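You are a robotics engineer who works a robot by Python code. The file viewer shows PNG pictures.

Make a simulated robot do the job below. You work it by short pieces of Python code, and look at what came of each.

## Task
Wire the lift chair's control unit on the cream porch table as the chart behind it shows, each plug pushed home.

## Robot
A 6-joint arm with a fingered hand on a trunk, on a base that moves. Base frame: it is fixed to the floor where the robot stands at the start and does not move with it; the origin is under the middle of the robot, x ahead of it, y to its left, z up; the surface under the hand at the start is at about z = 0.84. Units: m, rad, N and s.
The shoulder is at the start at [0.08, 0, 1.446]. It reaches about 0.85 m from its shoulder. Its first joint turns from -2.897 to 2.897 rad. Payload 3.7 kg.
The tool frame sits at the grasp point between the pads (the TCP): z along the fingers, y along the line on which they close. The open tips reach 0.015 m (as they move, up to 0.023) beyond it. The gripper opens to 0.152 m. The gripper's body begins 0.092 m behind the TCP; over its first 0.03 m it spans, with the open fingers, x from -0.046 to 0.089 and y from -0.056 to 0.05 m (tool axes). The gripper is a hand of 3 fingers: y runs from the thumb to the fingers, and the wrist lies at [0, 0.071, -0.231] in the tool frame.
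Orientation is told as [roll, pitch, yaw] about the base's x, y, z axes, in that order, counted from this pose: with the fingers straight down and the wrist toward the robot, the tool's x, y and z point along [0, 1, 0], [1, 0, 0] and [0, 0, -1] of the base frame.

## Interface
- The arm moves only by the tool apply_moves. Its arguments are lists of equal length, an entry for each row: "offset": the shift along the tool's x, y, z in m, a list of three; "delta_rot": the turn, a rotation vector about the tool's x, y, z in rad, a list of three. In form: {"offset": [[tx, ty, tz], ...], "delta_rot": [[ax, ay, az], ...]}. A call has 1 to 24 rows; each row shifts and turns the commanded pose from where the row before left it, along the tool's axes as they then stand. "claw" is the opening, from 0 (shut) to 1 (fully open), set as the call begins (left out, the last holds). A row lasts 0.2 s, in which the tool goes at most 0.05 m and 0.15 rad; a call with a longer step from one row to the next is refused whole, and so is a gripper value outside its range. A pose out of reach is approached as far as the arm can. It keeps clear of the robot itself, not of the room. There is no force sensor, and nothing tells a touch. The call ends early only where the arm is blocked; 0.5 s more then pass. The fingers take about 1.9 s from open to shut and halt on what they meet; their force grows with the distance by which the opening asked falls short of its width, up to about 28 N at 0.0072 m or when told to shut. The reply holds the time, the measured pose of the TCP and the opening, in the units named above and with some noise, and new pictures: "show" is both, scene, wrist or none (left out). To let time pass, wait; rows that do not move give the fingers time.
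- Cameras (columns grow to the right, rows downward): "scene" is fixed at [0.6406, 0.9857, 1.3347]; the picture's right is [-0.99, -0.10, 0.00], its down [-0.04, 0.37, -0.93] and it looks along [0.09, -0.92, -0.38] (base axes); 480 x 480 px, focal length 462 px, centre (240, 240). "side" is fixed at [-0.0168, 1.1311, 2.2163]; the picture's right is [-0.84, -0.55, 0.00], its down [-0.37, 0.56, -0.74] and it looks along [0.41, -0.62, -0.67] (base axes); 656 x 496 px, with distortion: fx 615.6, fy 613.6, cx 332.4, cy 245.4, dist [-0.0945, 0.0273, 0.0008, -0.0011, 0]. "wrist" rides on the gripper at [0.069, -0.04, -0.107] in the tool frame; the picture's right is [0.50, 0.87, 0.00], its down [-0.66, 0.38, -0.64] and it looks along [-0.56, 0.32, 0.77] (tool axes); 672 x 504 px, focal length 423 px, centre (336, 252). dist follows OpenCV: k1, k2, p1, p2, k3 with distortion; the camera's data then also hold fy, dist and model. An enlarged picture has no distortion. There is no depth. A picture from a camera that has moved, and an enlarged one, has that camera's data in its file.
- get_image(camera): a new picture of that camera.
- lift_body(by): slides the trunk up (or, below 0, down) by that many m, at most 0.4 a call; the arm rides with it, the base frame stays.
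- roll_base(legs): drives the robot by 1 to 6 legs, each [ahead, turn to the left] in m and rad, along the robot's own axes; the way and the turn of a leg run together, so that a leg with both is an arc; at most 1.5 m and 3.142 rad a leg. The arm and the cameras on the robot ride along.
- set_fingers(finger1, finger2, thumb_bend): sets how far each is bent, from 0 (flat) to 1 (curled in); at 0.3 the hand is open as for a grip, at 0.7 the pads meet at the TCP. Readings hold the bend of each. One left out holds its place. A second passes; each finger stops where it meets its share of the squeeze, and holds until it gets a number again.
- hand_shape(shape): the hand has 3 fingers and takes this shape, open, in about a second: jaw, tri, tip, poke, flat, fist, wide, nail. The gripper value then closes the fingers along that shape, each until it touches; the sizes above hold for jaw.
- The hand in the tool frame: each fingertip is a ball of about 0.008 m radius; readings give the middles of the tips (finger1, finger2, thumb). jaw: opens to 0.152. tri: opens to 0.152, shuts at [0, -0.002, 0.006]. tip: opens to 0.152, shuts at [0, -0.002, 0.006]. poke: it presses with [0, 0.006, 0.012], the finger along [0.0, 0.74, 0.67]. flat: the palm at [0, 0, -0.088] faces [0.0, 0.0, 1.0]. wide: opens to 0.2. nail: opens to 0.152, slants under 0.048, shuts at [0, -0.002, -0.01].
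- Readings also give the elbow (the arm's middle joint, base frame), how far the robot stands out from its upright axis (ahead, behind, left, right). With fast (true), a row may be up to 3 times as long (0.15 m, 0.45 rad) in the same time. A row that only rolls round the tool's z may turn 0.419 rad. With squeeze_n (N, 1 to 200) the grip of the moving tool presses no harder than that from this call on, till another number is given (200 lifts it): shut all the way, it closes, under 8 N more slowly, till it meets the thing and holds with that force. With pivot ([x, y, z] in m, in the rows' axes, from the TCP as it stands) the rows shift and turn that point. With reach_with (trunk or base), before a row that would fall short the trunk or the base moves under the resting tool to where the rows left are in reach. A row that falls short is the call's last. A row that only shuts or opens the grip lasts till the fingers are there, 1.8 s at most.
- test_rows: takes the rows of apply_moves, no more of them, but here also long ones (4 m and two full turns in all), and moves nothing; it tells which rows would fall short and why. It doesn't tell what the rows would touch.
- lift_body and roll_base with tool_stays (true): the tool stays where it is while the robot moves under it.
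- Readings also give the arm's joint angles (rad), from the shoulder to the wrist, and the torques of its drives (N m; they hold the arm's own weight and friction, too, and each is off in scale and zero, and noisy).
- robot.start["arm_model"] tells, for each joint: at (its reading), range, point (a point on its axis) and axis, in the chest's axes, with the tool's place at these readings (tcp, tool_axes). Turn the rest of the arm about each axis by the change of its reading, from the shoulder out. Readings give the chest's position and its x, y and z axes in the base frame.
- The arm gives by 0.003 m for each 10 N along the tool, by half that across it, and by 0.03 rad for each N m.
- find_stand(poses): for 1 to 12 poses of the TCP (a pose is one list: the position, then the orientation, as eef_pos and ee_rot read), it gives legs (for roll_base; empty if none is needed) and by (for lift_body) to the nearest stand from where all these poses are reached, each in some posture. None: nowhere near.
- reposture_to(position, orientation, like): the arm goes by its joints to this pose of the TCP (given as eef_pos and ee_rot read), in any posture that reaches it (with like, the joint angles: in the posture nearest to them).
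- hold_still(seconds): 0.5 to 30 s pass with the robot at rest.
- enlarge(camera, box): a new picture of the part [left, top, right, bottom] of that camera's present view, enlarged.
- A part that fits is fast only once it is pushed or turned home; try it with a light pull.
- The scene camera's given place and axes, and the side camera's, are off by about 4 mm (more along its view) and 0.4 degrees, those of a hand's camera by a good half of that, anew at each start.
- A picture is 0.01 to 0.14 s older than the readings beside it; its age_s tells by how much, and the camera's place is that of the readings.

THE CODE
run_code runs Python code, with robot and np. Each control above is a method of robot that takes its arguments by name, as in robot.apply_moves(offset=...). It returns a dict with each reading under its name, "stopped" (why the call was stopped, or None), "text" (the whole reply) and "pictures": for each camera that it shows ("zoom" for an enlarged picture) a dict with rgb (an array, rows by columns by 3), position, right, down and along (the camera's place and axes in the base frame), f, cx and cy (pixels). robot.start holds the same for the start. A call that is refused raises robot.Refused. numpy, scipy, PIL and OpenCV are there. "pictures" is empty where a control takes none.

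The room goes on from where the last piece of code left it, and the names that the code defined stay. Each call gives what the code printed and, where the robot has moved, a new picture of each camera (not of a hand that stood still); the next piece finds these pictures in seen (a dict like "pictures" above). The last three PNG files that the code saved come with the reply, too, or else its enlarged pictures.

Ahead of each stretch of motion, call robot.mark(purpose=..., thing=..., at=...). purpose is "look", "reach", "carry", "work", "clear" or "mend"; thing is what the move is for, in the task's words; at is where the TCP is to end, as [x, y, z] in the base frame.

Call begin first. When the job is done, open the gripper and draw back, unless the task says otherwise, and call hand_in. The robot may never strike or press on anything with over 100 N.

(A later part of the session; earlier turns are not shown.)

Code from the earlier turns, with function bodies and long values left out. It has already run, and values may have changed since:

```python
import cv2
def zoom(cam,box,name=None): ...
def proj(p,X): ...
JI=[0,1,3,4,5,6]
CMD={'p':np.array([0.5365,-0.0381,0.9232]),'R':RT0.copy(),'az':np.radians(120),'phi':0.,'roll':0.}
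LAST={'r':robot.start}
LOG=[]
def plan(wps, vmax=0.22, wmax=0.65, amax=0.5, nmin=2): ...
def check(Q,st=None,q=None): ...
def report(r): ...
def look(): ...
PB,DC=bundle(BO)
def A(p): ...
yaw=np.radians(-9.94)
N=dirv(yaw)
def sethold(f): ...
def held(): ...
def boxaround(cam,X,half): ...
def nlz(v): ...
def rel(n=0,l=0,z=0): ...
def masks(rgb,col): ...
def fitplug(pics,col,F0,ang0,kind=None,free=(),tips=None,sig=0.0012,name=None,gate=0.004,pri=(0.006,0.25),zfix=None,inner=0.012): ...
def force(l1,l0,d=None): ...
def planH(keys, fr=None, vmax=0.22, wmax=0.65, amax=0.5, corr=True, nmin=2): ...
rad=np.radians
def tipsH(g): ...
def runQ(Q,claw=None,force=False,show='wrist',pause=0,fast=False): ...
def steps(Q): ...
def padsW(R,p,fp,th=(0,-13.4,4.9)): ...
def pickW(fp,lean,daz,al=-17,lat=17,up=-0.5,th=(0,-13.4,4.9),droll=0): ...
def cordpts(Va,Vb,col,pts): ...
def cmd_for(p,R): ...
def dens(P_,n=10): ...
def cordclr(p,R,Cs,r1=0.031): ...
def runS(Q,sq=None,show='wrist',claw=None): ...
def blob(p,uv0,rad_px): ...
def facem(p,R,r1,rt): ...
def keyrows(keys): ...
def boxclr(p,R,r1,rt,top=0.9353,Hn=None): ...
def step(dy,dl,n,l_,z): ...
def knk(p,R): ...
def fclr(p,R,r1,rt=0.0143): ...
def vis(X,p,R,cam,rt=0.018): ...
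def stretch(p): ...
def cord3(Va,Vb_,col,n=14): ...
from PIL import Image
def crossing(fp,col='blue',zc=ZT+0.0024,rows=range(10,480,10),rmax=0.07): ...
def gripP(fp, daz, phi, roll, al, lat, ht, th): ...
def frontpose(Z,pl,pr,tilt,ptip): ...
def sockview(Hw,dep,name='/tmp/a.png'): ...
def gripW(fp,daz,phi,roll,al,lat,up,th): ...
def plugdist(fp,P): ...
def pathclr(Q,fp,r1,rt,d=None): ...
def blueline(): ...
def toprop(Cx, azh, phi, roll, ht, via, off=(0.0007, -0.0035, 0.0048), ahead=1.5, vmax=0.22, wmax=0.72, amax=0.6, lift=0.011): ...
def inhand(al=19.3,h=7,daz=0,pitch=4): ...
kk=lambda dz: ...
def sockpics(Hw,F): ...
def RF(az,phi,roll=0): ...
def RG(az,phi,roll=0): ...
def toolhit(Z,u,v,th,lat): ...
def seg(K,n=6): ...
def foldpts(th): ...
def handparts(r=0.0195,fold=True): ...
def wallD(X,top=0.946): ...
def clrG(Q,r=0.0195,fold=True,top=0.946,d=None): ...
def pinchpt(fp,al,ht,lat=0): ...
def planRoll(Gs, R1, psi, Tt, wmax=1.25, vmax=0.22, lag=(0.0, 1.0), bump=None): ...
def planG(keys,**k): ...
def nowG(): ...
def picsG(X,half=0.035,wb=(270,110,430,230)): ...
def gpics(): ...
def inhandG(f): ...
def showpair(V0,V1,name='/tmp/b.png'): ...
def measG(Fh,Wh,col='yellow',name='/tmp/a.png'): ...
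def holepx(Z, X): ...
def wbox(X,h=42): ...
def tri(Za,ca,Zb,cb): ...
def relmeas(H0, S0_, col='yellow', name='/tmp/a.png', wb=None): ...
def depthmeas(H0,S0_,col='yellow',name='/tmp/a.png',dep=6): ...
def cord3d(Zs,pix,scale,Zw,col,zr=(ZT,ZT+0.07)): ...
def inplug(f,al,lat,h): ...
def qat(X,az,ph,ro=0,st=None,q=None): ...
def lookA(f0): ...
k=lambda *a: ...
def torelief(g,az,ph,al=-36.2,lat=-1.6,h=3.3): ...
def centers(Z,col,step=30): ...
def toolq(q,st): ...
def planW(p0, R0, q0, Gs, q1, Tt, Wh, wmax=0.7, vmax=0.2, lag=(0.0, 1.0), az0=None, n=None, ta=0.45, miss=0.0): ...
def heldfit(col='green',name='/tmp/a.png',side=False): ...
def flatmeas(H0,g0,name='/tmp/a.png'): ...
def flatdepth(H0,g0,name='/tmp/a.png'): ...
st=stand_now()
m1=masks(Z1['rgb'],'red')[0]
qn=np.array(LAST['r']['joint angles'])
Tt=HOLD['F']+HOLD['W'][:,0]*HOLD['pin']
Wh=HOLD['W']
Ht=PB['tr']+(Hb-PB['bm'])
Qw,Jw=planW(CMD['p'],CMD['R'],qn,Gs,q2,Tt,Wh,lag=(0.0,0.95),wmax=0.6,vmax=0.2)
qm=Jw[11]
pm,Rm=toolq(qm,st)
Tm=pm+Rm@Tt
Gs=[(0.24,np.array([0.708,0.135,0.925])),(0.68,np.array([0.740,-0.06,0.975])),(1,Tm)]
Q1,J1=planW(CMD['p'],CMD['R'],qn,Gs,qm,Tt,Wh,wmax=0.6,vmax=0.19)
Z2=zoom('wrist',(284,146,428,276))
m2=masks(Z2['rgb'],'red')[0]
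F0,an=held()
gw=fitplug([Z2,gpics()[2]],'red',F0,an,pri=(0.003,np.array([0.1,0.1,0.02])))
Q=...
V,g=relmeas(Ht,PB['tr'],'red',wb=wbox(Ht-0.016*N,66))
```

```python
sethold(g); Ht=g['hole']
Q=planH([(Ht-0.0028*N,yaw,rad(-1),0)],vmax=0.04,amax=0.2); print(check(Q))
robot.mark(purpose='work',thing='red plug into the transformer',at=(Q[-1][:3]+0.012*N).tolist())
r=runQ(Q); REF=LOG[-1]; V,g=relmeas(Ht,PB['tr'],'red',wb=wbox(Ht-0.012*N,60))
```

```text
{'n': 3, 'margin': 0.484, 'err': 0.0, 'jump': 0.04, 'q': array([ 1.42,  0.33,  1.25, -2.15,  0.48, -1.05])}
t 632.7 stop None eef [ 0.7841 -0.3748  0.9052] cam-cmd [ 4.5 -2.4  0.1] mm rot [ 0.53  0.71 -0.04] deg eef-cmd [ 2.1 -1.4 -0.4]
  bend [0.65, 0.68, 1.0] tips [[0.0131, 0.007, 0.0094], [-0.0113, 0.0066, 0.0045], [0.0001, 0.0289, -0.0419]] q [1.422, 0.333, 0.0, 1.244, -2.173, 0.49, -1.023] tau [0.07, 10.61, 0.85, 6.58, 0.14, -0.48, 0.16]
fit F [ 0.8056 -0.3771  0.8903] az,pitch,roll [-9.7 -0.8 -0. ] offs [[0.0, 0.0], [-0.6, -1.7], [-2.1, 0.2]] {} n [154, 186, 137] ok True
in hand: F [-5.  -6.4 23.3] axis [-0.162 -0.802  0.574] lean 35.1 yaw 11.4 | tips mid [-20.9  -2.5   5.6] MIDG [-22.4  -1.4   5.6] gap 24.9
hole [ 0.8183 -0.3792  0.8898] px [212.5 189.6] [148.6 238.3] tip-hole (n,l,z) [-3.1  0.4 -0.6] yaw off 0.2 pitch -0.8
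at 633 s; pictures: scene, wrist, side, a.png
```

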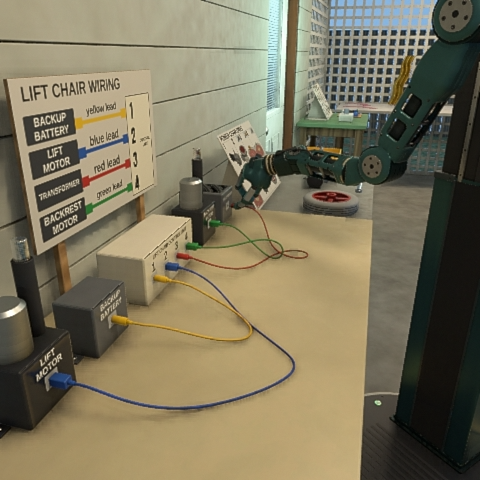

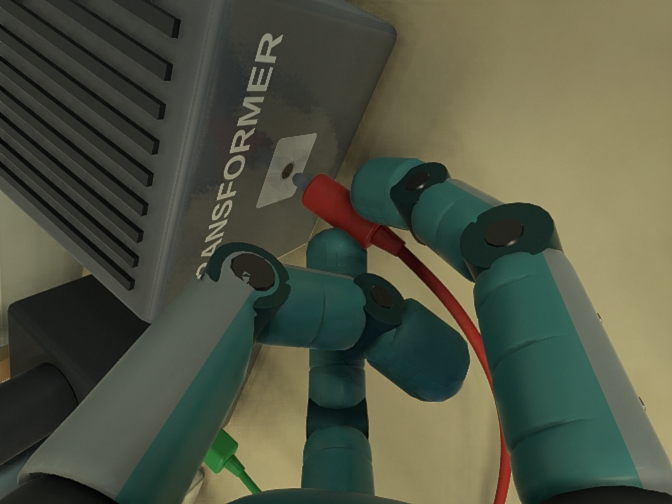

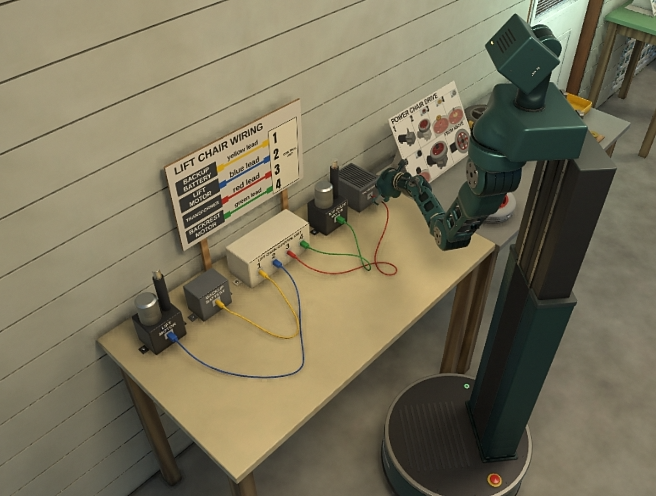

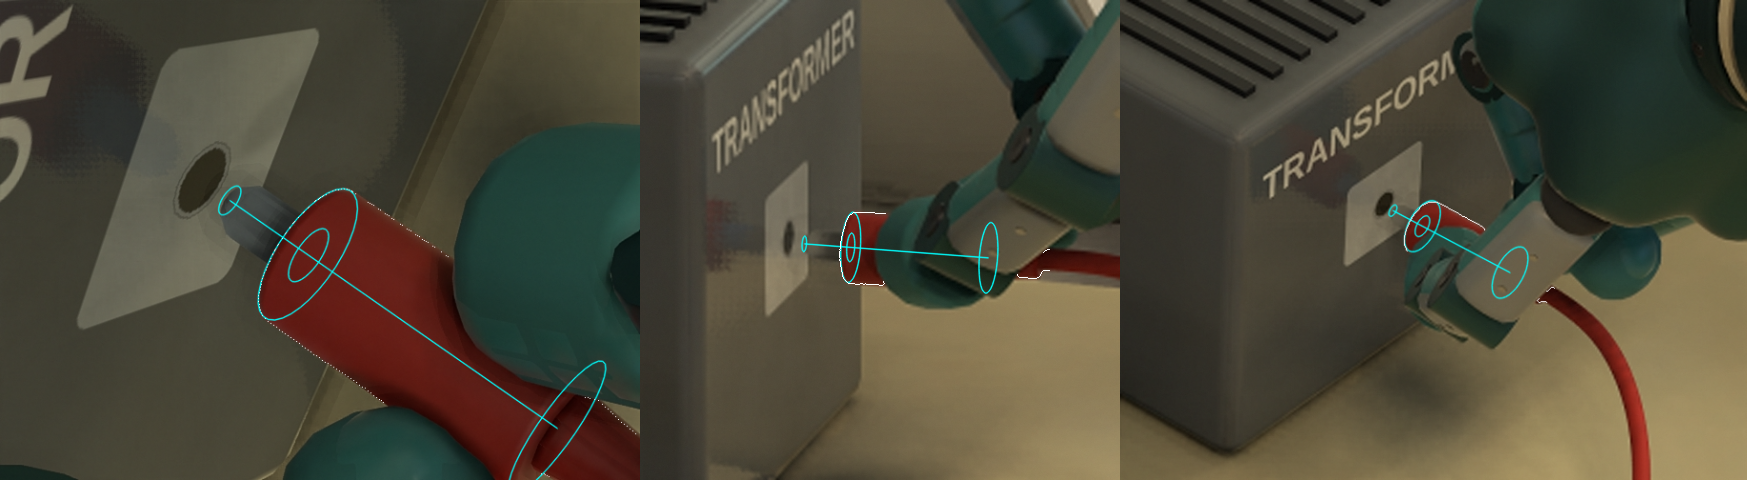

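```python
sethold(g); Ht=g['hole']; D0=LAST['p']-CMD['p']; E0=np.array(LAST['r']['eef_pos'])-CMD['p']; gS=g
Q=plan([rel(2.5,-0.5,0.7),rel(11,-0.5,0.9)],vmax=0.02,amax=0.1); r=runQ(Q); force(LOG[-1],REF); print('defl',nlz(LAST['p']-CMD['p']-D0).round(1),nlz(np.array(r['eef_pos'])-CMD['p']-E0).round(1))
V,g=depthmeas(Ht,PB['tr'],'red',dep=4.5); tipsH(g)
```

```text
t 633.8 stop None eef [ 0.7917 -0.3758  0.9045] cam-cmd [ 1.2 -2.7 -1.5] mm rot [ 0.59  0.95 -0.08] deg eef-cmd [-1. -0. -2.]
  bend [0.66, 0.68, 1.0] tips [[0.0119, 0.007, 0.0097], [-0.0113, 0.0066, 0.0045], [0.0001, 0.0289, -0.0419]] q [1.41, 0.361, 0.0, 1.199, -2.168, 0.473, -1.03] tau [-1.45, 14.47, 1.16, 6.52, 0.56, -0.9, 0.04]
dtau [-1.52  3.86 -0.06  0.42 -0.42 -0.12] per N along n [-0.258  0.421  0.161  0.08  -0.041  0.013] F(n,l,z) [12.4 -2.4 -4.7] n only 6.0
defl [-3.2 -0.9 -1.6] [-3.3  0.8 -1.6]
fit F [ 0.8115 -0.3797  0.8892] az,pitch,roll [-11.2   1.2   0. ] offs [[0.0, -0.0], [-0.0, -0.7], [-1.3, 0.7]] {} n [151, 190, 133] ok True
in hand: F [-4.7 -5.  22.7] axis [-0.137 -0.827  0.545] lean 33.0 yaw 9.4 | tips mid [-19.   -2.4   6.5] MIDG [-20.7  -1.8   6.6] gap 23.8
F-hole wrist [-6.2 -1.1 -1.6] scene [-7.1  3.1  0.6] yaw off -1.3 pitch 1.2
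f1 [-19.3 -14.1   4.3] over table 54.4
f2 [-18.6   9.3   8.7] over table 58.8
at 634 s; pictures: scene, wrist, side, a.png, b.png
```

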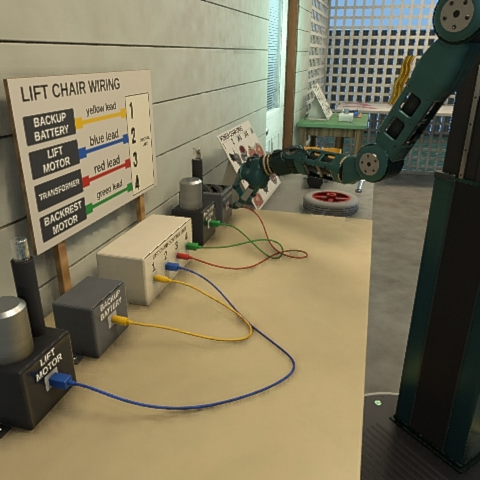

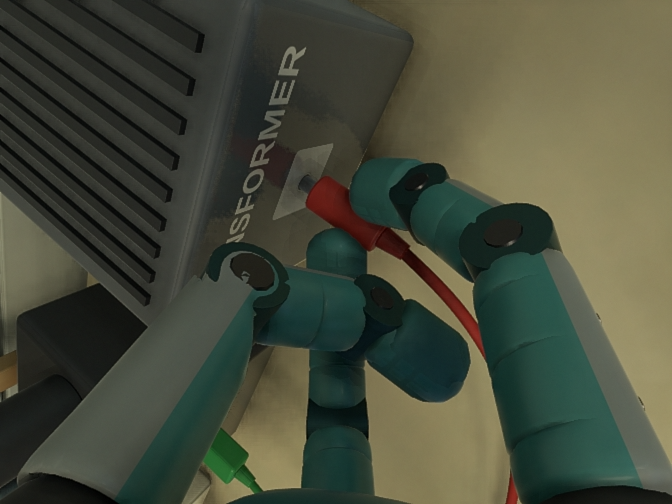

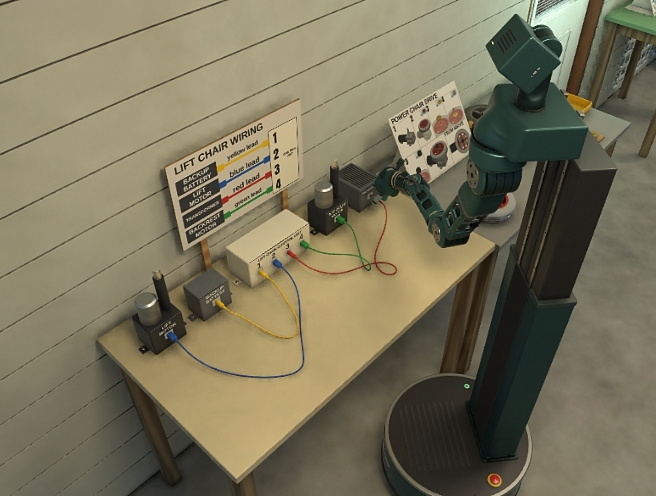

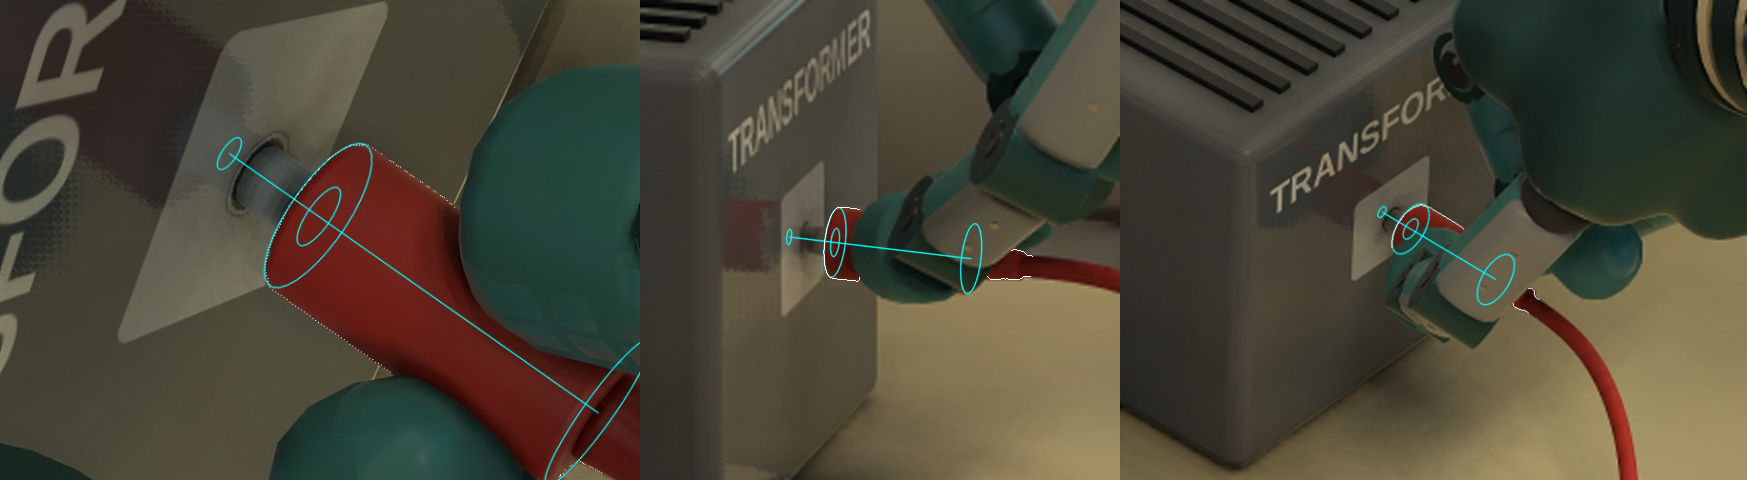

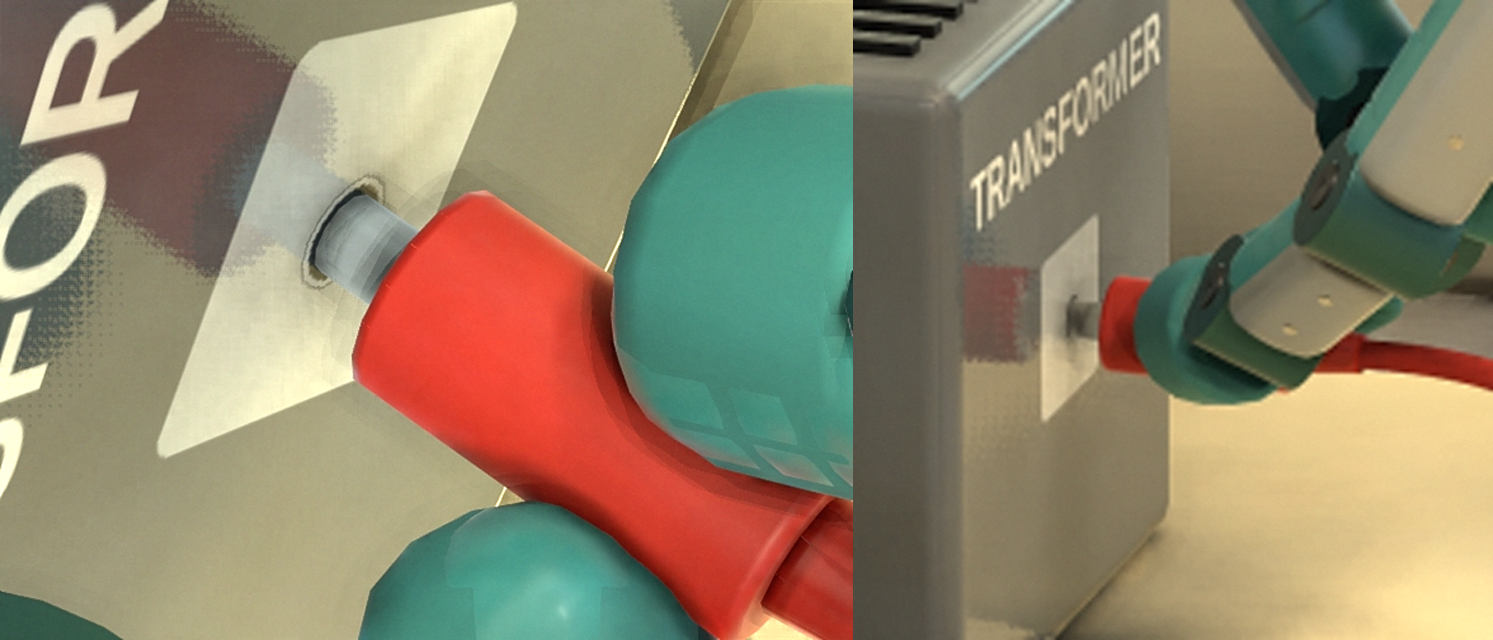

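```python
Q=plan([rel(4.2,0,0.8)],vmax=0.02,amax=0.1); r=runQ(Q); force(LOG[-1],REF); print('defl',nlz(LAST['p']-CMD['p']-D0).round(1),nlz(np.array(r['eef_pos'])-CMD['p']-E0).round(1))
V,g=depthmeas(Ht,PB['tr'],'red',dep=4.5); tipsH(g)
```

```text
t 634.7 stop None eef [ 0.7976 -0.3782  0.9076] cam-cmd [ 1.8 -2.7 -1. ] mm rot [ 0.5   0.8  -0.02] deg eef-cmd [ 0.8 -1.7  0.3]
  bend [0.68, 0.68, 1.0] tips [[0.0097, 0.0052, 0.0078], [-0.011, 0.0065, 0.0062], [0.0001, 0.0289, -0.0419]] q [1.407, 0.377, 0.0, 1.183, -2.166, 0.468, -1.03] tau [-0.96, 14.23, 0.93, 6.83, 0.35, -0.76, 0.0]
dtau [-1.03  3.62  0.25  0.21 -0.28 -0.16] per N along n [-0.259  0.419  0.16   0.079 -0.04   0.013] F(n,l,z) [ 8.3 -1.9 -2.7] n only 4.3
defl [-2.6 -0.8 -1.1] [-1.3 -0.5  0.7]
fit F [ 0.812  -0.3779  0.886 ] az,pitch,roll [-6.  -0.7 -0. ] offs [[-0.0, 0.0], [0.6, 1.8], [0.8, -0.9]] {} n [172, 79, 83] ok True
in hand: F [-5.6  1.6 23.6] axis [-0.226 -0.794  0.564] lean 34.3 yaw 15.9 | tips mid [-13.9  -1.9  11.1] MIDG [-16.4  -1.9  10.5] gap 20.8
F-hole wrist [-6.   0.7 -4.7] scene [-6.2  4.3 -0.2] yaw off 4.0 pitch -0.7
f1 [-15.2 -12.2  10.8] over table 58.3
f2 [-12.5   8.4  11.4] over table 58.8
at 635 s; pictures: scene, wrist, side, a.png, b.png
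```

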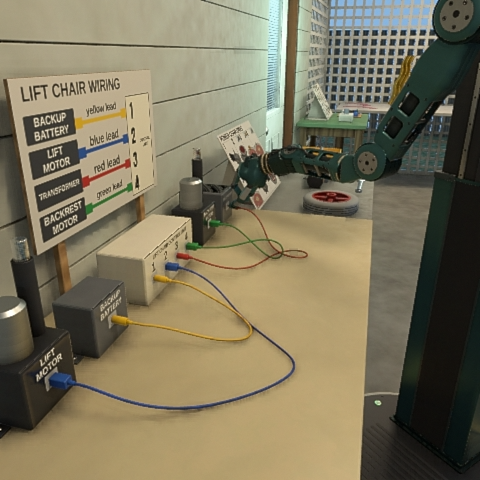

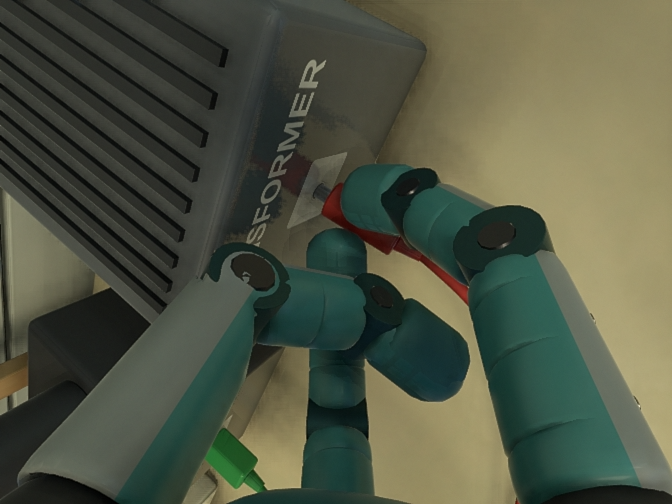

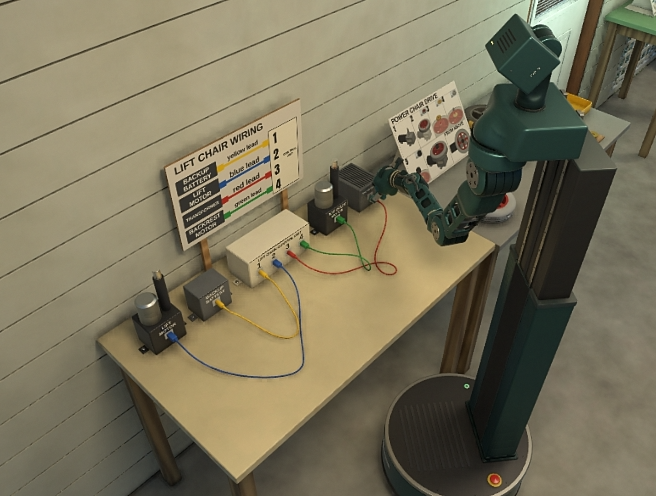

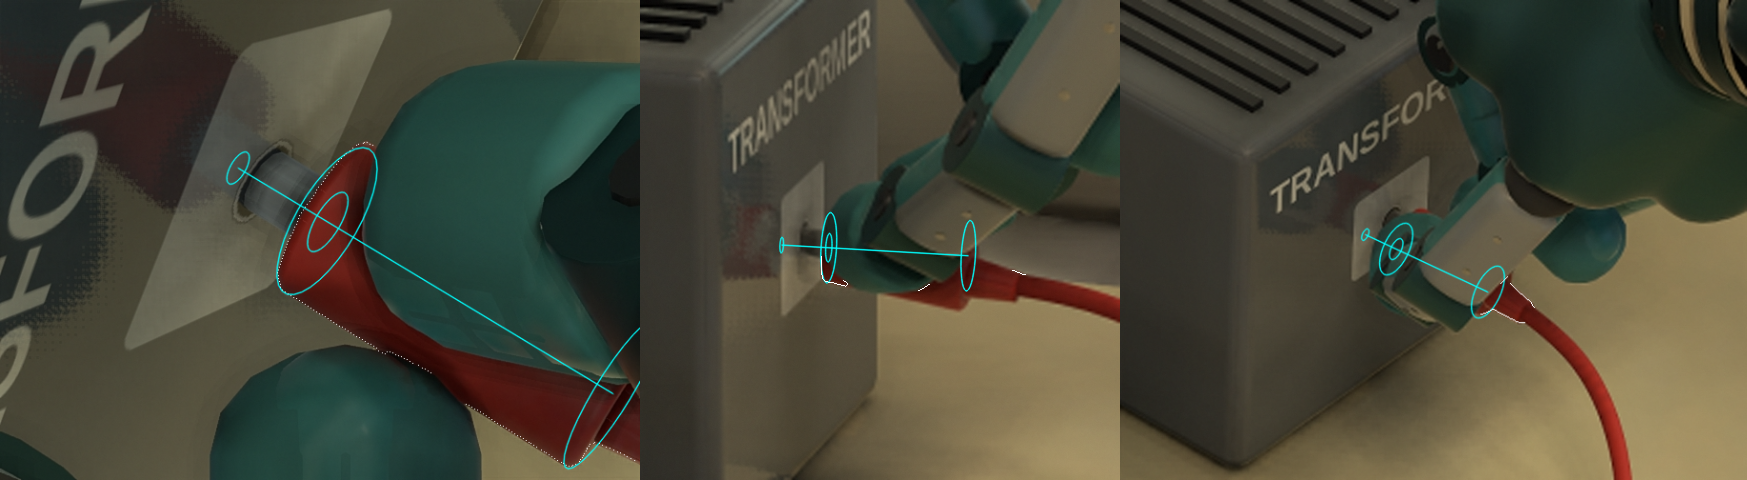

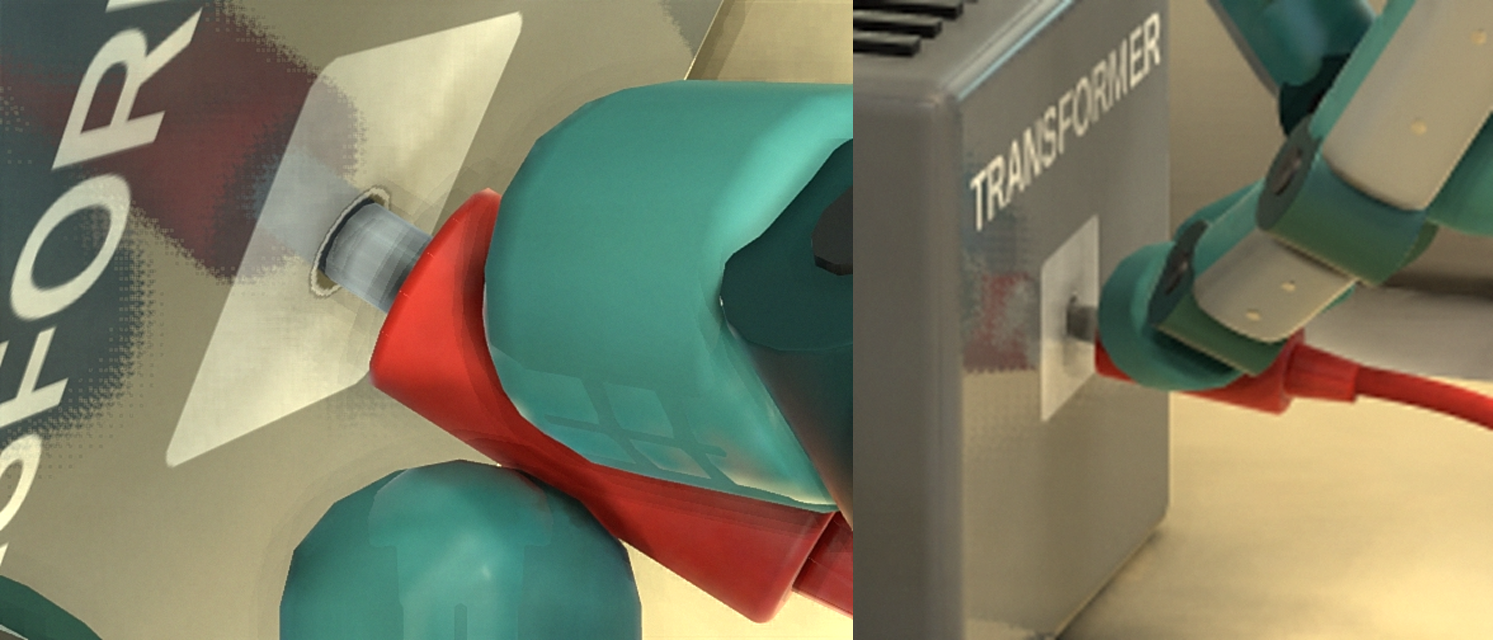

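```python
V=[zoom('wrist',wbox(Ht-0.016*N,54)),zoom('scene',boxaround('scene',Ht-0.022*N,0.03)),zoom('side',boxaround('side',Ht-0.022*N,0.036))]
g=fitplug(V,'red',Ht-0.006*N-[0,0,0.002],(yaw,rad(10),0),pri=(0.002,np.array([0.1,0.1,0.01])),name='/tmp/a.png'); inhandG(g); tipsH(g); print(nlz(g['F']-Ht).round(1),nlz(g['tip']-Ht).round(1))
u,v=proj(A(robot.get_image(camera='wrist')['pictures']['wrist']),Ht-0.002*N); Zp=zoom('wrist',(int(u)-40,int(v)-30,int(u)+40,int(v)+30))
Image.fromarray(np.hstack([cv2.resize(stretch(Z),(Z['rgb'].shape[1]*640//Z['rgb'].shape[0],640),interpolation=cv2.INTER_CUBIC) for Z in (Zp,V[1])])).save('/tmp/b.png')
```

```text
fit F [ 0.8114 -0.3793  0.8883] az,pitch,roll [-10.1   7.1   0. ] offs [[-0.0, -0.0], [0.7, -0.6], [-0.8, 0.9]] {} n [151, 249, 102] ok True
in hand: F [-4.2  0.3 21.7] axis [-0.154 -0.876  0.457] lean 27.2 yaw 10.0 | tips mid [-12.1  -1.4  10.5] MIDG [-14.7  -1.7  10.3] gap 20.8
f1 [-12.7 -11.8  10.3] over table 58.3
f2 [-11.4   8.9  10.7] over table 58.8
[-6.3 -0.7 -2.4] [ 3.  -0.8 -1.3]
at 635 s; pictures: a.png, b.png
```

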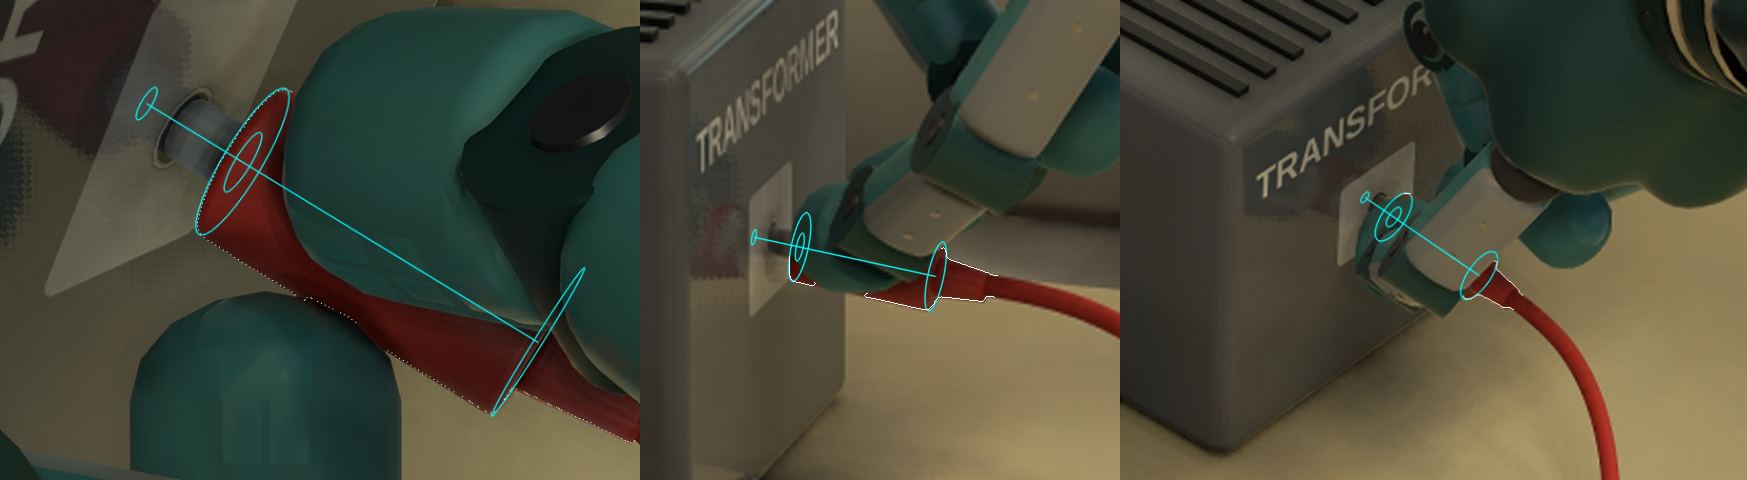

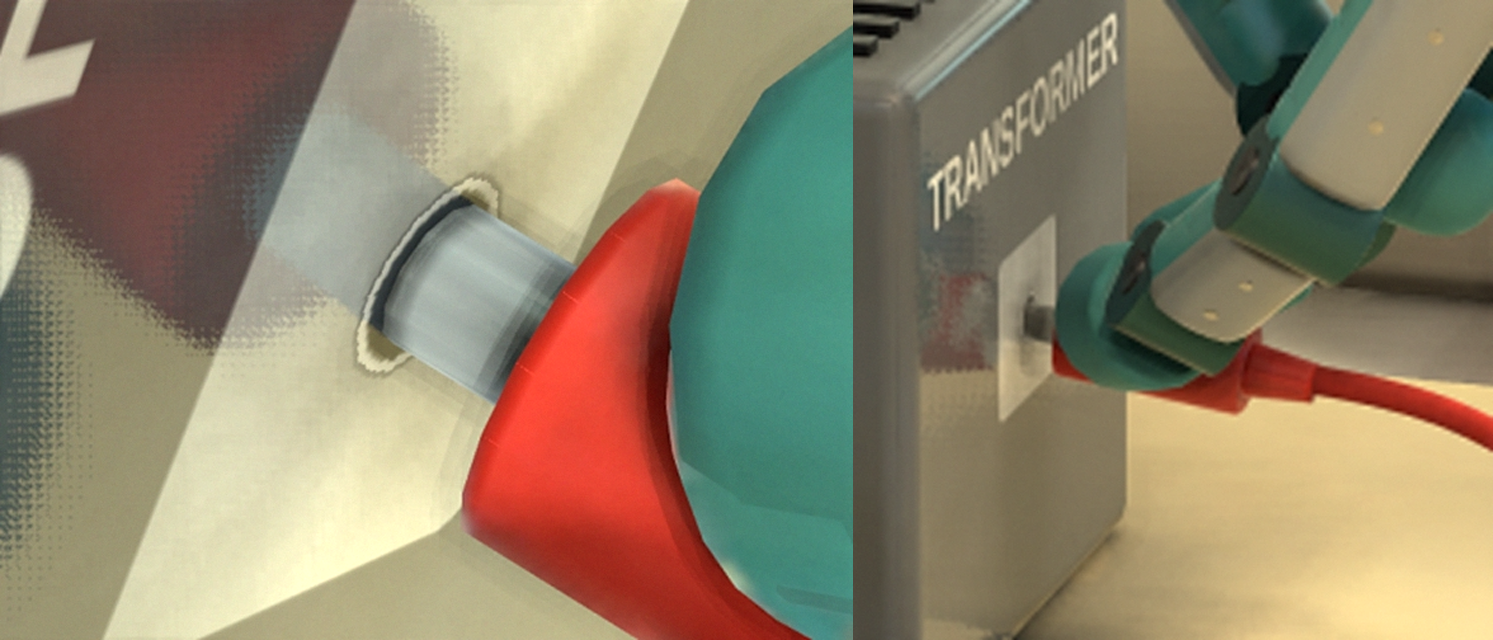

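```python
idx=[i for i,l in enumerate(LOG) if 533<l['t']<574 or l['t']>631]
for i in idx:
    l=LOG[i]; print(i,round(l['t'],1),nlz(np.array(l['eef_pos'])).round(1),l['bend'],l['fingertips'][:2],np.array(l['joint torques'])[JI])
```

```text
351 533.6 [849.3 454.8 905.3] [0.64, 0.64, 0.99] [[0.0166, 0.0094, 0.0057], [-0.017, 0.01, 0.0061]] [-0.35 12.3   5.96 -0.93  0.03  0.08]
352 535.7 [845.2 442.6 860.4] [0.64, 0.64, 1.0] [[0.0166, 0.0094, 0.0057], [-0.017, 0.01, 0.0061]] [-0.14  8.75  3.98 -0.3   0.1   0.11]
353 536.9 [844.7 442.6 860.6] [0.66, 0.66, 1.0] [[0.012, 0.007, 0.0065], [-0.0129, 0.0079, 0.008]] [-0.09  8.03  3.84 -0.25  0.06  0.09]
354 537.9 [844.8 442.8 859.9] [0.67, 0.66, 1.0] [[0.0121, 0.0076, 0.0059], [-0.0118, 0.0071, 0.0073]] [ 0.17  8.03  5.05 -0.32 -0.11 -0.09]
355 539.3 [836.6 455.  902.9] [0.67, 0.66, 1.0] [[0.0109, 0.0069, 0.007], [-0.0118, 0.0071, 0.0073]] [-0.75 10.75  5.82 -0.98  0.18  0.21]
356 540.2 [842.8 456.8 904.6] [0.68, 0.67, 1.0] [[0.011, 0.0068, 0.0058], [-0.0118, 0.0071, 0.0073]] [ 0.41 12.97  6.06 -0.97  0.17  0.11]
357 541.9 [846.  456.5 904. ] [0.68, 0.67, 1.0] [[0.011, 0.0068, 0.0058], [-0.0118, 0.0071, 0.0073]] [ 2.93 14.21  6.99 -1.57  0.39  0.21]
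358 544.6 [857.1 455.7 904.8] [0.68, 0.68, 1.0] [[0.0103, 0.0051, 0.0059], [-0.0111, 0.006, 0.0058]] [ 4.84 15.37  5.87 -1.82  0.2   0.16]
359 546.1 [862.6 455.2 903.6] [0.64, 0.64, 1.0] [[0.0171, 0.0097, 0.0071], [-0.0176, 0.0099, 0.0061]] [-0.5  11.99  5.59 -0.85  0.05  0.08]
360 547.5 [829.2 453.5 896.2] [0.64, 0.64, 1.0] [[0.0171, 0.0097, 0.0071], [-0.0176, 0.0099, 0.0061]] [-0.76 11.78  5.26 -0.82  0.07  0.07]
361 548.6 [829.  453.5 896. ] [0.71, 0.7, 1.0] [[0.0073, 0.0049, 0.0027], [-0.0078, 0.0051, 0.0029]] [-0.18 12.17  5.97 -0.98  0.13  0.12]
362 549.9 [836.8 453.9 899.2] [0.71, 0.7, 1.0] [[0.0072, 0.0046, 0.0025], [-0.0093, 0.0053, 0.0031]] [ 5.84 15.46  6.71 -2.21 -0.09  0.02]
363 550.5 [837.  453.9 899.1] [0.71, 0.7, 1.0] [[0.0072, 0.0046, 0.0025], [-0.0093, 0.0053, 0.0031]] [ 9.45 16.67  7.22 -2.72  0.22  0.18]
364 551.6 [834.8 454.  899.5] [0.71, 0.71, 1.0] [[0.006, 0.0035, 0.0023], [-0.0073, 0.0055, 0.0027]] [-1.3  10.14  4.41 -0.64 -0.16  0.05]
365 553.3 [834.8 455.7 897.4] [0.64, 0.64, 1.0] [[0.0174, 0.0097, 0.0064], [-0.0167, 0.0104, 0.0062]] [-0.14 11.94  5.23 -0.94  0.06  0.09]
366 556.3 [660.3  95.7 904.5] [0.64, 0.64, 1.0] [[0.0174, 0.0097, 0.0064], [-0.0167, 0.0104, 0.0062]] [-1.45  3.98  4.21 -1.   -0.16  0.05]
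367 557.7 [660.2  95.9 904.8] [0.65, 0.65, 1.0] [[0.0146, 0.0089, 0.0053], [-0.0153, 0.0098, 0.0054]] [-0.42  3.47  4.45 -0.94  0.01  0.08]
368 559.1 [663.4  67.  880.7] [0.65, 0.65, 1.0] [[0.0146, 0.0089, 0.0053], [-0.0153, 0.0098, 0.0054]] [-0.98  3.8   5.04 -0.96 -0.01 -0.04]
369 560.6 [664.   63.9 861.1] [0.65, 0.66, 1.0] [[0.0146, 0.0089, 0.0053], [-0.0147, 0.0082, 0.0057]] [-0.49  3.26  4.03 -0.42 -0.25 -0.17]
370 561.3 [663.8  63.6 860.6] [0.65, 0.66, 1.0] [[0.0146, 0.0089, 0.0053], [-0.0151, 0.0087, 0.0059]] [-0.61  2.79  3.28 -0.01 -0.36 -0.2 ]
371 562.3 [664.8  65.5 860.4] [0.67, 0.68, 1.0] [[0.0134, 0.0073, 0.0061], [-0.0111, 0.0064, 0.0053]] [-0.16  2.88  2.54 -0.14 -0.42 -0.17]
372 563.3 [654.3  65.7 879.7] [0.67, 0.68, 1.0] [[0.0121, 0.0073, 0.0055], [-0.0111, 0.0064, 0.0053]] [-0.08  2.91  4.79 -1.05 -0.21  0.08]
373 566.4 [834.5 285.5 904.6] [0.67, 0.68, 1.0] [[0.0121, 0.0073, 0.0055], [-0.0111, 0.0064, 0.0053]] [ 0.26  5.82  7.   -0.56  0.59  0.07]
374 567.5 [843.3 284.4 903. ] [0.67, 0.68, 1.0] [[0.0121, 0.0073, 0.0055], [-0.0111, 0.0064, 0.0053]] [ 0.07  7.51  6.12 -0.51  0.86  0.13]
375 568.8 [848.1 288.4 901.9] [0.67, 0.68, 1.0] [[0.0121, 0.0073, 0.0055], [-0.0111, 0.0064, 0.0053]] [-0.11 10.16  6.48 -0.83  1.31  0.06]
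376 569.8 [850.2 287.9 902.6] [0.68, 0.68, 1.0] [[0.0121, 0.0073, 0.0055], [-0.0105, 0.0058, 0.0057]] [-0.15  9.02  7.08 -0.7   1.38  0.13]
377 570.8 [852.7 287.6 903.8] [0.64, 0.64, 0.99] [[0.0173, 0.0098, 0.0059], [-0.0181, 0.0103, 0.0058]] [-0.13  6.62  6.31 -0.51  0.7   0.08]
378 572.0 [828.6 284.9 897.2] [0.64, 0.64, 1.0] [[0.0167, 0.0098, 0.0063], [-0.0181, 0.0103, 0.0058]] [-0.7   6.77  5.63 -0.61  0.37 -0.01]
379 573.2 [827.9 286.3 897.7] [0.71, 0.7, 1.0] [[0.0081, 0.0037, 0.003], [-0.007, 0.0045, 0.0039]] [ 0.5   7.98  6.06 -0.92  0.61  0.1 ]
417 631.6 [ 827.6 -230.2  901.2] [0.65, 0.68, 1.0] [[0.0131, 0.007, 0.0094], [-0.0113, 0.0066, 0.0045]] [-0.41 11.14  5.19  0.32 -0.65  0.01]
418 632.7 [ 837.  -233.8  905.2] [0.65, 0.68, 1.0] [[0.0131, 0.007, 0.0094], [-0.0113, 0.0066, 0.0045]] [ 0.07 10.61  6.58  0.14 -0.48  0.16]
419 633.8 [ 844.7 -233.5  904.5] [0.66, 0.68, 1.0] [[0.0119, 0.007, 0.0097], [-0.0113, 0.0066, 0.0045]] [-1.45 14.47  6.52  0.56 -0.9   0.04]
420 634.7 [ 850.9 -234.8  907.6] [0.68, 0.68, 1.0] [[0.0097, 0.0052, 0.0078], [-0.011, 0.0065, 0.0062]] [-0.96 14.23  6.83  0.35 -0.76  0.  ]
at 635 s; pictures: none, as the robot has not moved
```

```python
gB=g; Vb=V; robot.mark(purpose='mend',thing='red plug (slipped in the fingers at the transformer)',at=(CMD['p']-[0.001,0,0.0025]).tolist())
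Q=plan([rel(-0.8,0,-2.5)],vmax=0.01,amax=0.1); r=runQ(Q); force(LOG[-1],REF); print('defl',nlz(LAST['p']-CMD['p']-D0).round(1),nlz(np.array(r['eef_pos'])-CMD['p']-E0).round(1))
def redfit(g0,wb=None):
    V=[zoom('wrist',wb or wbox(Ht-0.016*N,54)),zoom('scene',boxaround('scene',Ht-0.022*N,0.03)),zoom('side',boxaround('side',Ht-0.022*N,0.036))]
    g=fitplug(V,'red',g0['F'],g0['ang'],pri=(0.003,np.array([0.15,0.15,0.01])),name='/tmp/a.png'); inhandG(g); tipsH(g); print('F',nlz(g['F']-Ht).round(1),'tip',nlz(g['tip']-Ht).round(1)); return V,g
V,g=redfit(gB)
Image.fromarray(np.vstack([np.hstack([cv2.resize(stretch(Z),(wd,520),interpolation=cv2.INTER_CUBIC) for Z,wd in zip(W_[:2],(693,520))]) for W_ in (Vb,V)])).save('/tmp/b.png')
```

```text
t 635.4 stop None eef [ 0.7995 -0.379   0.9058] cam-cmd [ 2.9 -2.8  2.1] mm rot [ 0.44  0.63 -0.02] deg eef-cmd [ 3.4 -2.7  1. ]
  bend [0.68, 0.68, 1.0] tips [[0.0099, 0.0065, 0.0079], [-0.011, 0.0065, 0.0062], [0.0001, 0.0289, -0.0419]] q [1.405, 0.375, 0.0, 1.178, -2.152, 0.463, -1.047] tau [0.1, 11.06, 1.17, 5.04, 0.15, -0.43, -0.02]
dtau [ 0.03  0.45 -1.54  0.01  0.05 -0.18] per N along n [-0.258  0.421  0.162  0.079 -0.038  0.013] F(n,l,z) [ 5.8 -1.7 -5.1] n only -1.0
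defl [-1.5 -0.6  2. ] [ 1.5 -1.   1.4]
fit F [ 0.8117 -0.3789  0.8886] az,pitch,roll [-9.9  8.5 -0. ] offs [[0.0, -0.0], [0.4, -1.0], [-1.0, 0.5]] {} n [154, 258, 98] ok True
in hand: F [-4.4  0.7 21.9] axis [-0.157 -0.886  0.437] lean 25.9 yaw 10.1 | tips mid [-12.2  -1.6  10.8] MIDG [-14.3  -1.8  11. ] gap 21.0
f1 [-13.5 -12.   10.3] over table 58.0
f2 [-11.    8.8  11.3] over table 59.4
F [-6.1 -0.4 -2.2] tip [ 3.2 -0.4 -0.8]
at 635 s; pictures: scene, wrist, side, a.png, b.png
```

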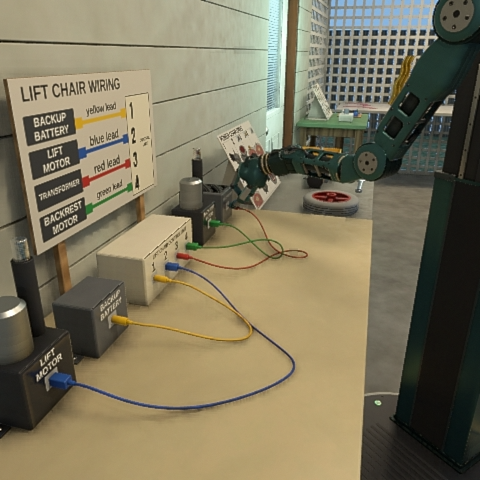

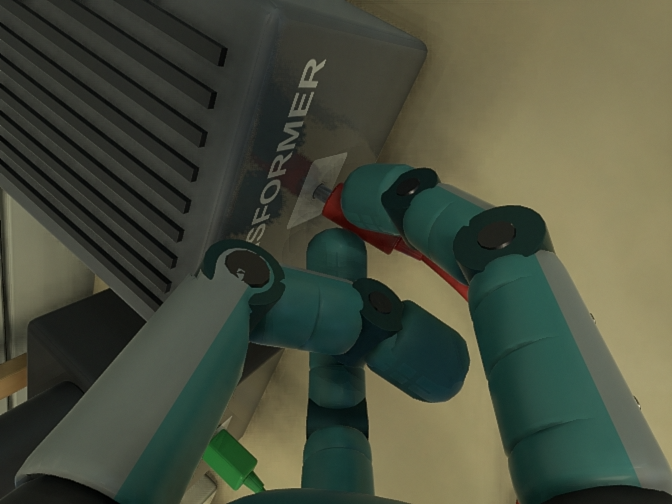

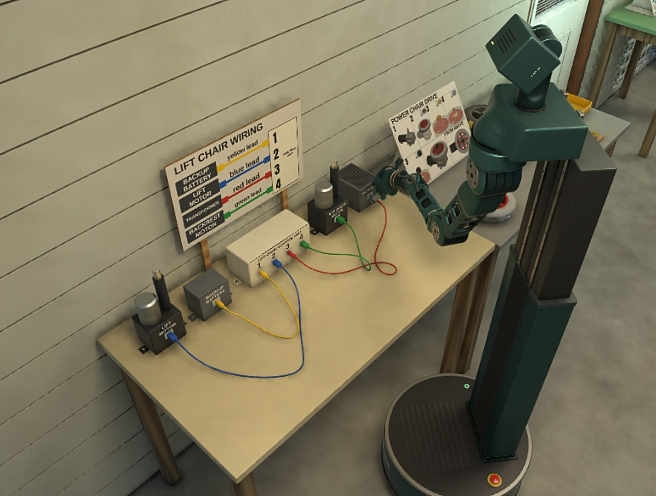

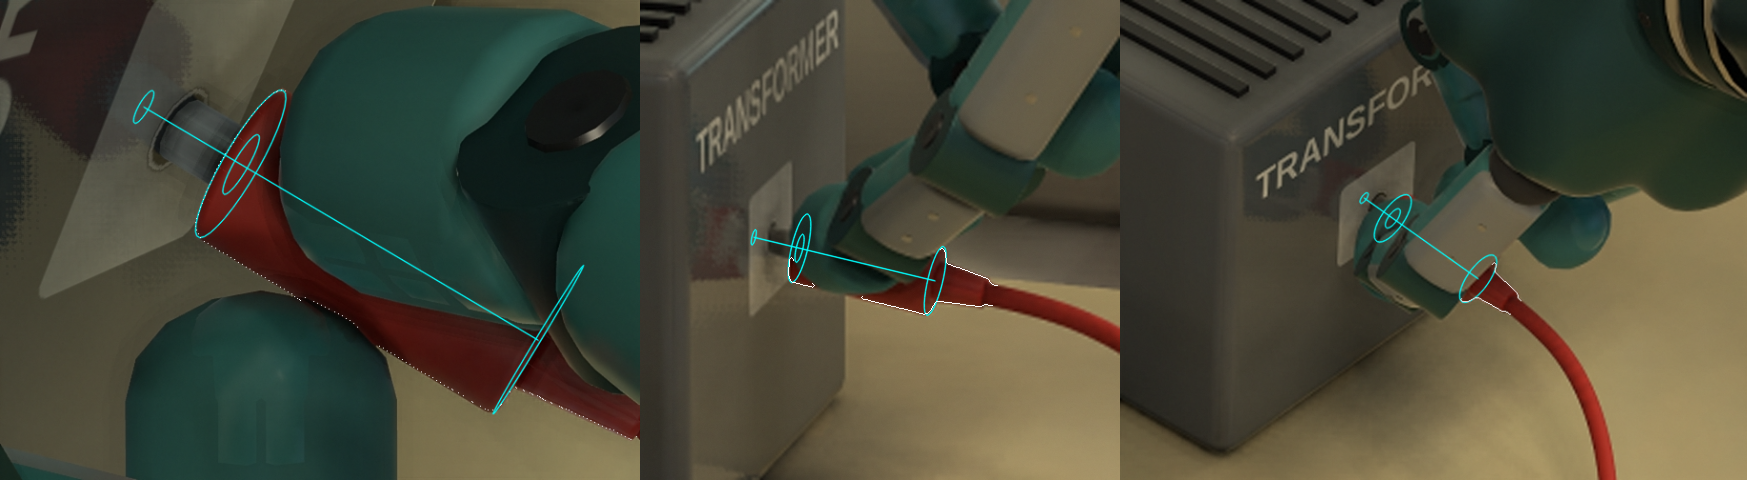

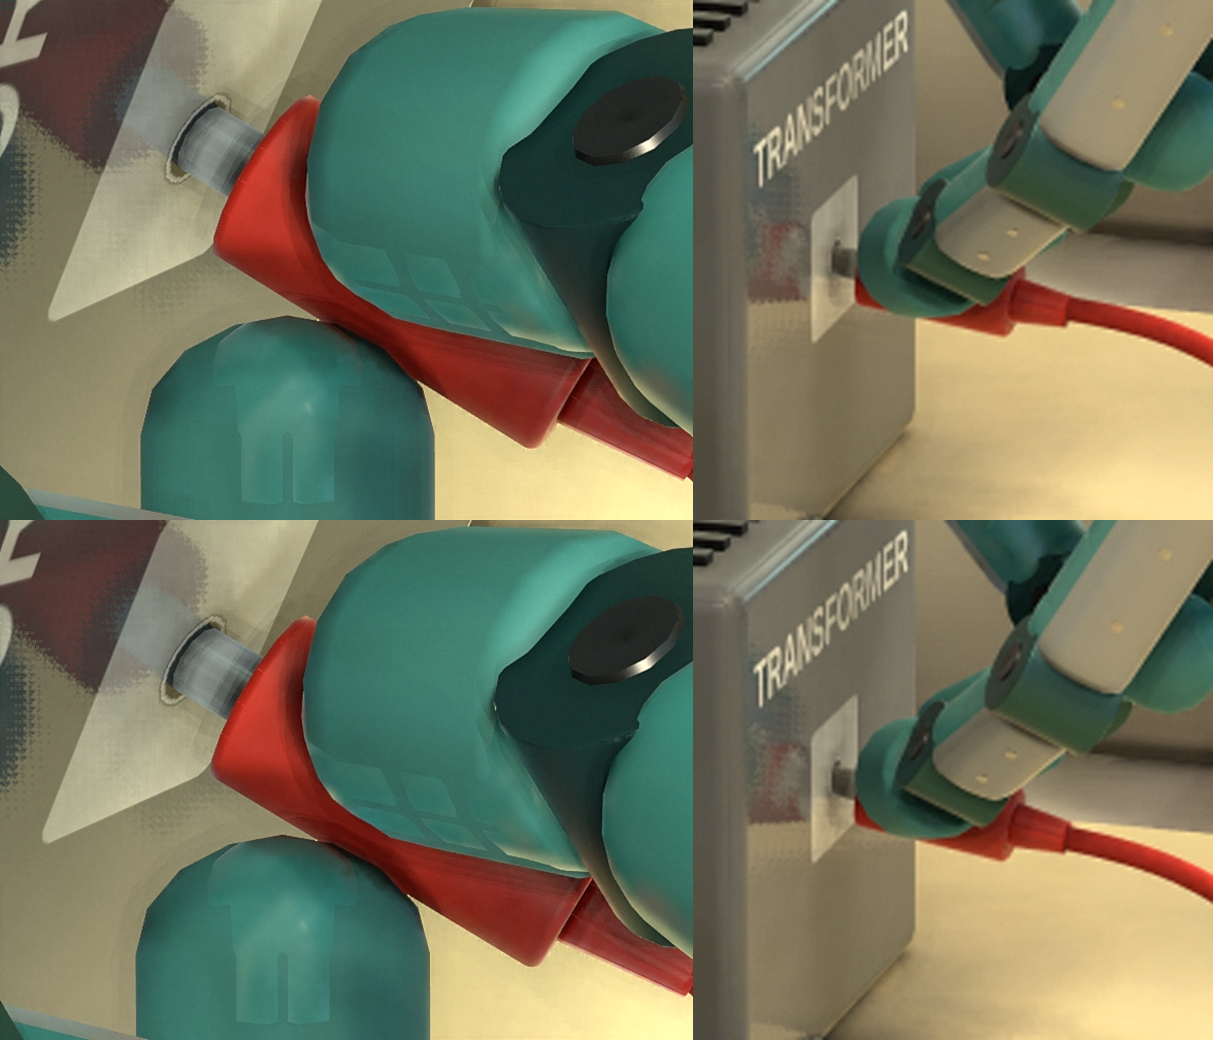

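```python
Q=plan([rel(1.2,0,0.3)],vmax=0.01,amax=0.1); r=runQ(Q); force(LOG[-1],REF)
r=robot.set_fingers(finger1=0.643,finger2=0.643); report(r); look(); force(LOG[-1],REF)
Vb=V; V,g=redfit(g)
Image.fromarray(np.vstack([np.hstack([cv2.resize(stretch(Z),(wd,520),interpolation=cv2.INTER_CUBIC) for Z,wd in zip(W_[:2],(693,520))]) for W_ in (Vb,V)])).save('/tmp/b.png')
```

```text
t 635.8 stop None eef [ 0.7987 -0.3784  0.9043] cam-cmd [ 1.5 -2.7 -0.2] mm rot [ 0.48  0.68 -0.06] deg eef-cmd [ 1.5 -1.8 -0.8]
  bend [0.68, 0.68, 1.0] tips [[0.0099, 0.0065, 0.0079], [-0.0113, 0.007, 0.0047], [0.0001, 0.0289, -0.0419]] q [1.405, 0.377, 0.0, 1.173, -2.149, 0.459, -1.051] tau [-1.25, 11.18, 1.0, 4.37, 0.15, -0.43, 0.01]
dtau [-1.32  0.57 -2.21  0.01  0.05 -0.15] per N along n [-0.259  0.421  0.162  0.078 -0.037  0.013] F(n,l,z) [12.  -2.8 -9.6] n only -0.4
t 637.2 stop None eef [ 0.7991 -0.3782  0.9034] eef-cmd [ 1.9 -1.6 -1.7]
  bend [0.64, 0.64, 1.0] tips [[0.0166, 0.0102, 0.0064], [-0.0172, 0.0098, 0.0058], [0.0001, 0.0289, -0.0419]] q [1.403, 0.379, 0.0, 1.168, -2.143, 0.457, -1.056] tau [-0.7, 12.02, 0.93, 6.21, 0.22, -0.5, 0.15]
cam-cmd [ 2.9 -2.  -0.9] rot [0.57 0.71 0.05]
dtau [-0.77  1.41 -0.37  0.08 -0.02 -0.01] per N along n [-0.258  0.422  0.163  0.078 -0.036  0.013] F(n,l,z) [ 5.2 -0.8 -2.8] n only 1.5
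fit F [ 0.811  -0.3787  0.8894] az,pitch,roll [-10.9   9.4  -0. ] offs [[0.0, -0.0], [0.7, -1.3], [-0.9, 0.5]] {} n [145, 159, 150] ok True
in hand: F [-3.4 -0.  18.1] axis [-0.139 -0.895  0.424] lean 25.1 yaw 8.8 | tips mid [-14.5  -0.9   6.5] MIDG [-13.   -1.4   7.4] gap 33.8
f1 [-16.9 -17.7   6.6] over table 54.4
f2 [-12.1  15.8   6.5] over table 55.1
F [-6.8 -0.2 -1.4] tip [ 2.5 -0.4  0.1]
at 637 s; pictures: scene, wrist, side, a.png, b.png
```

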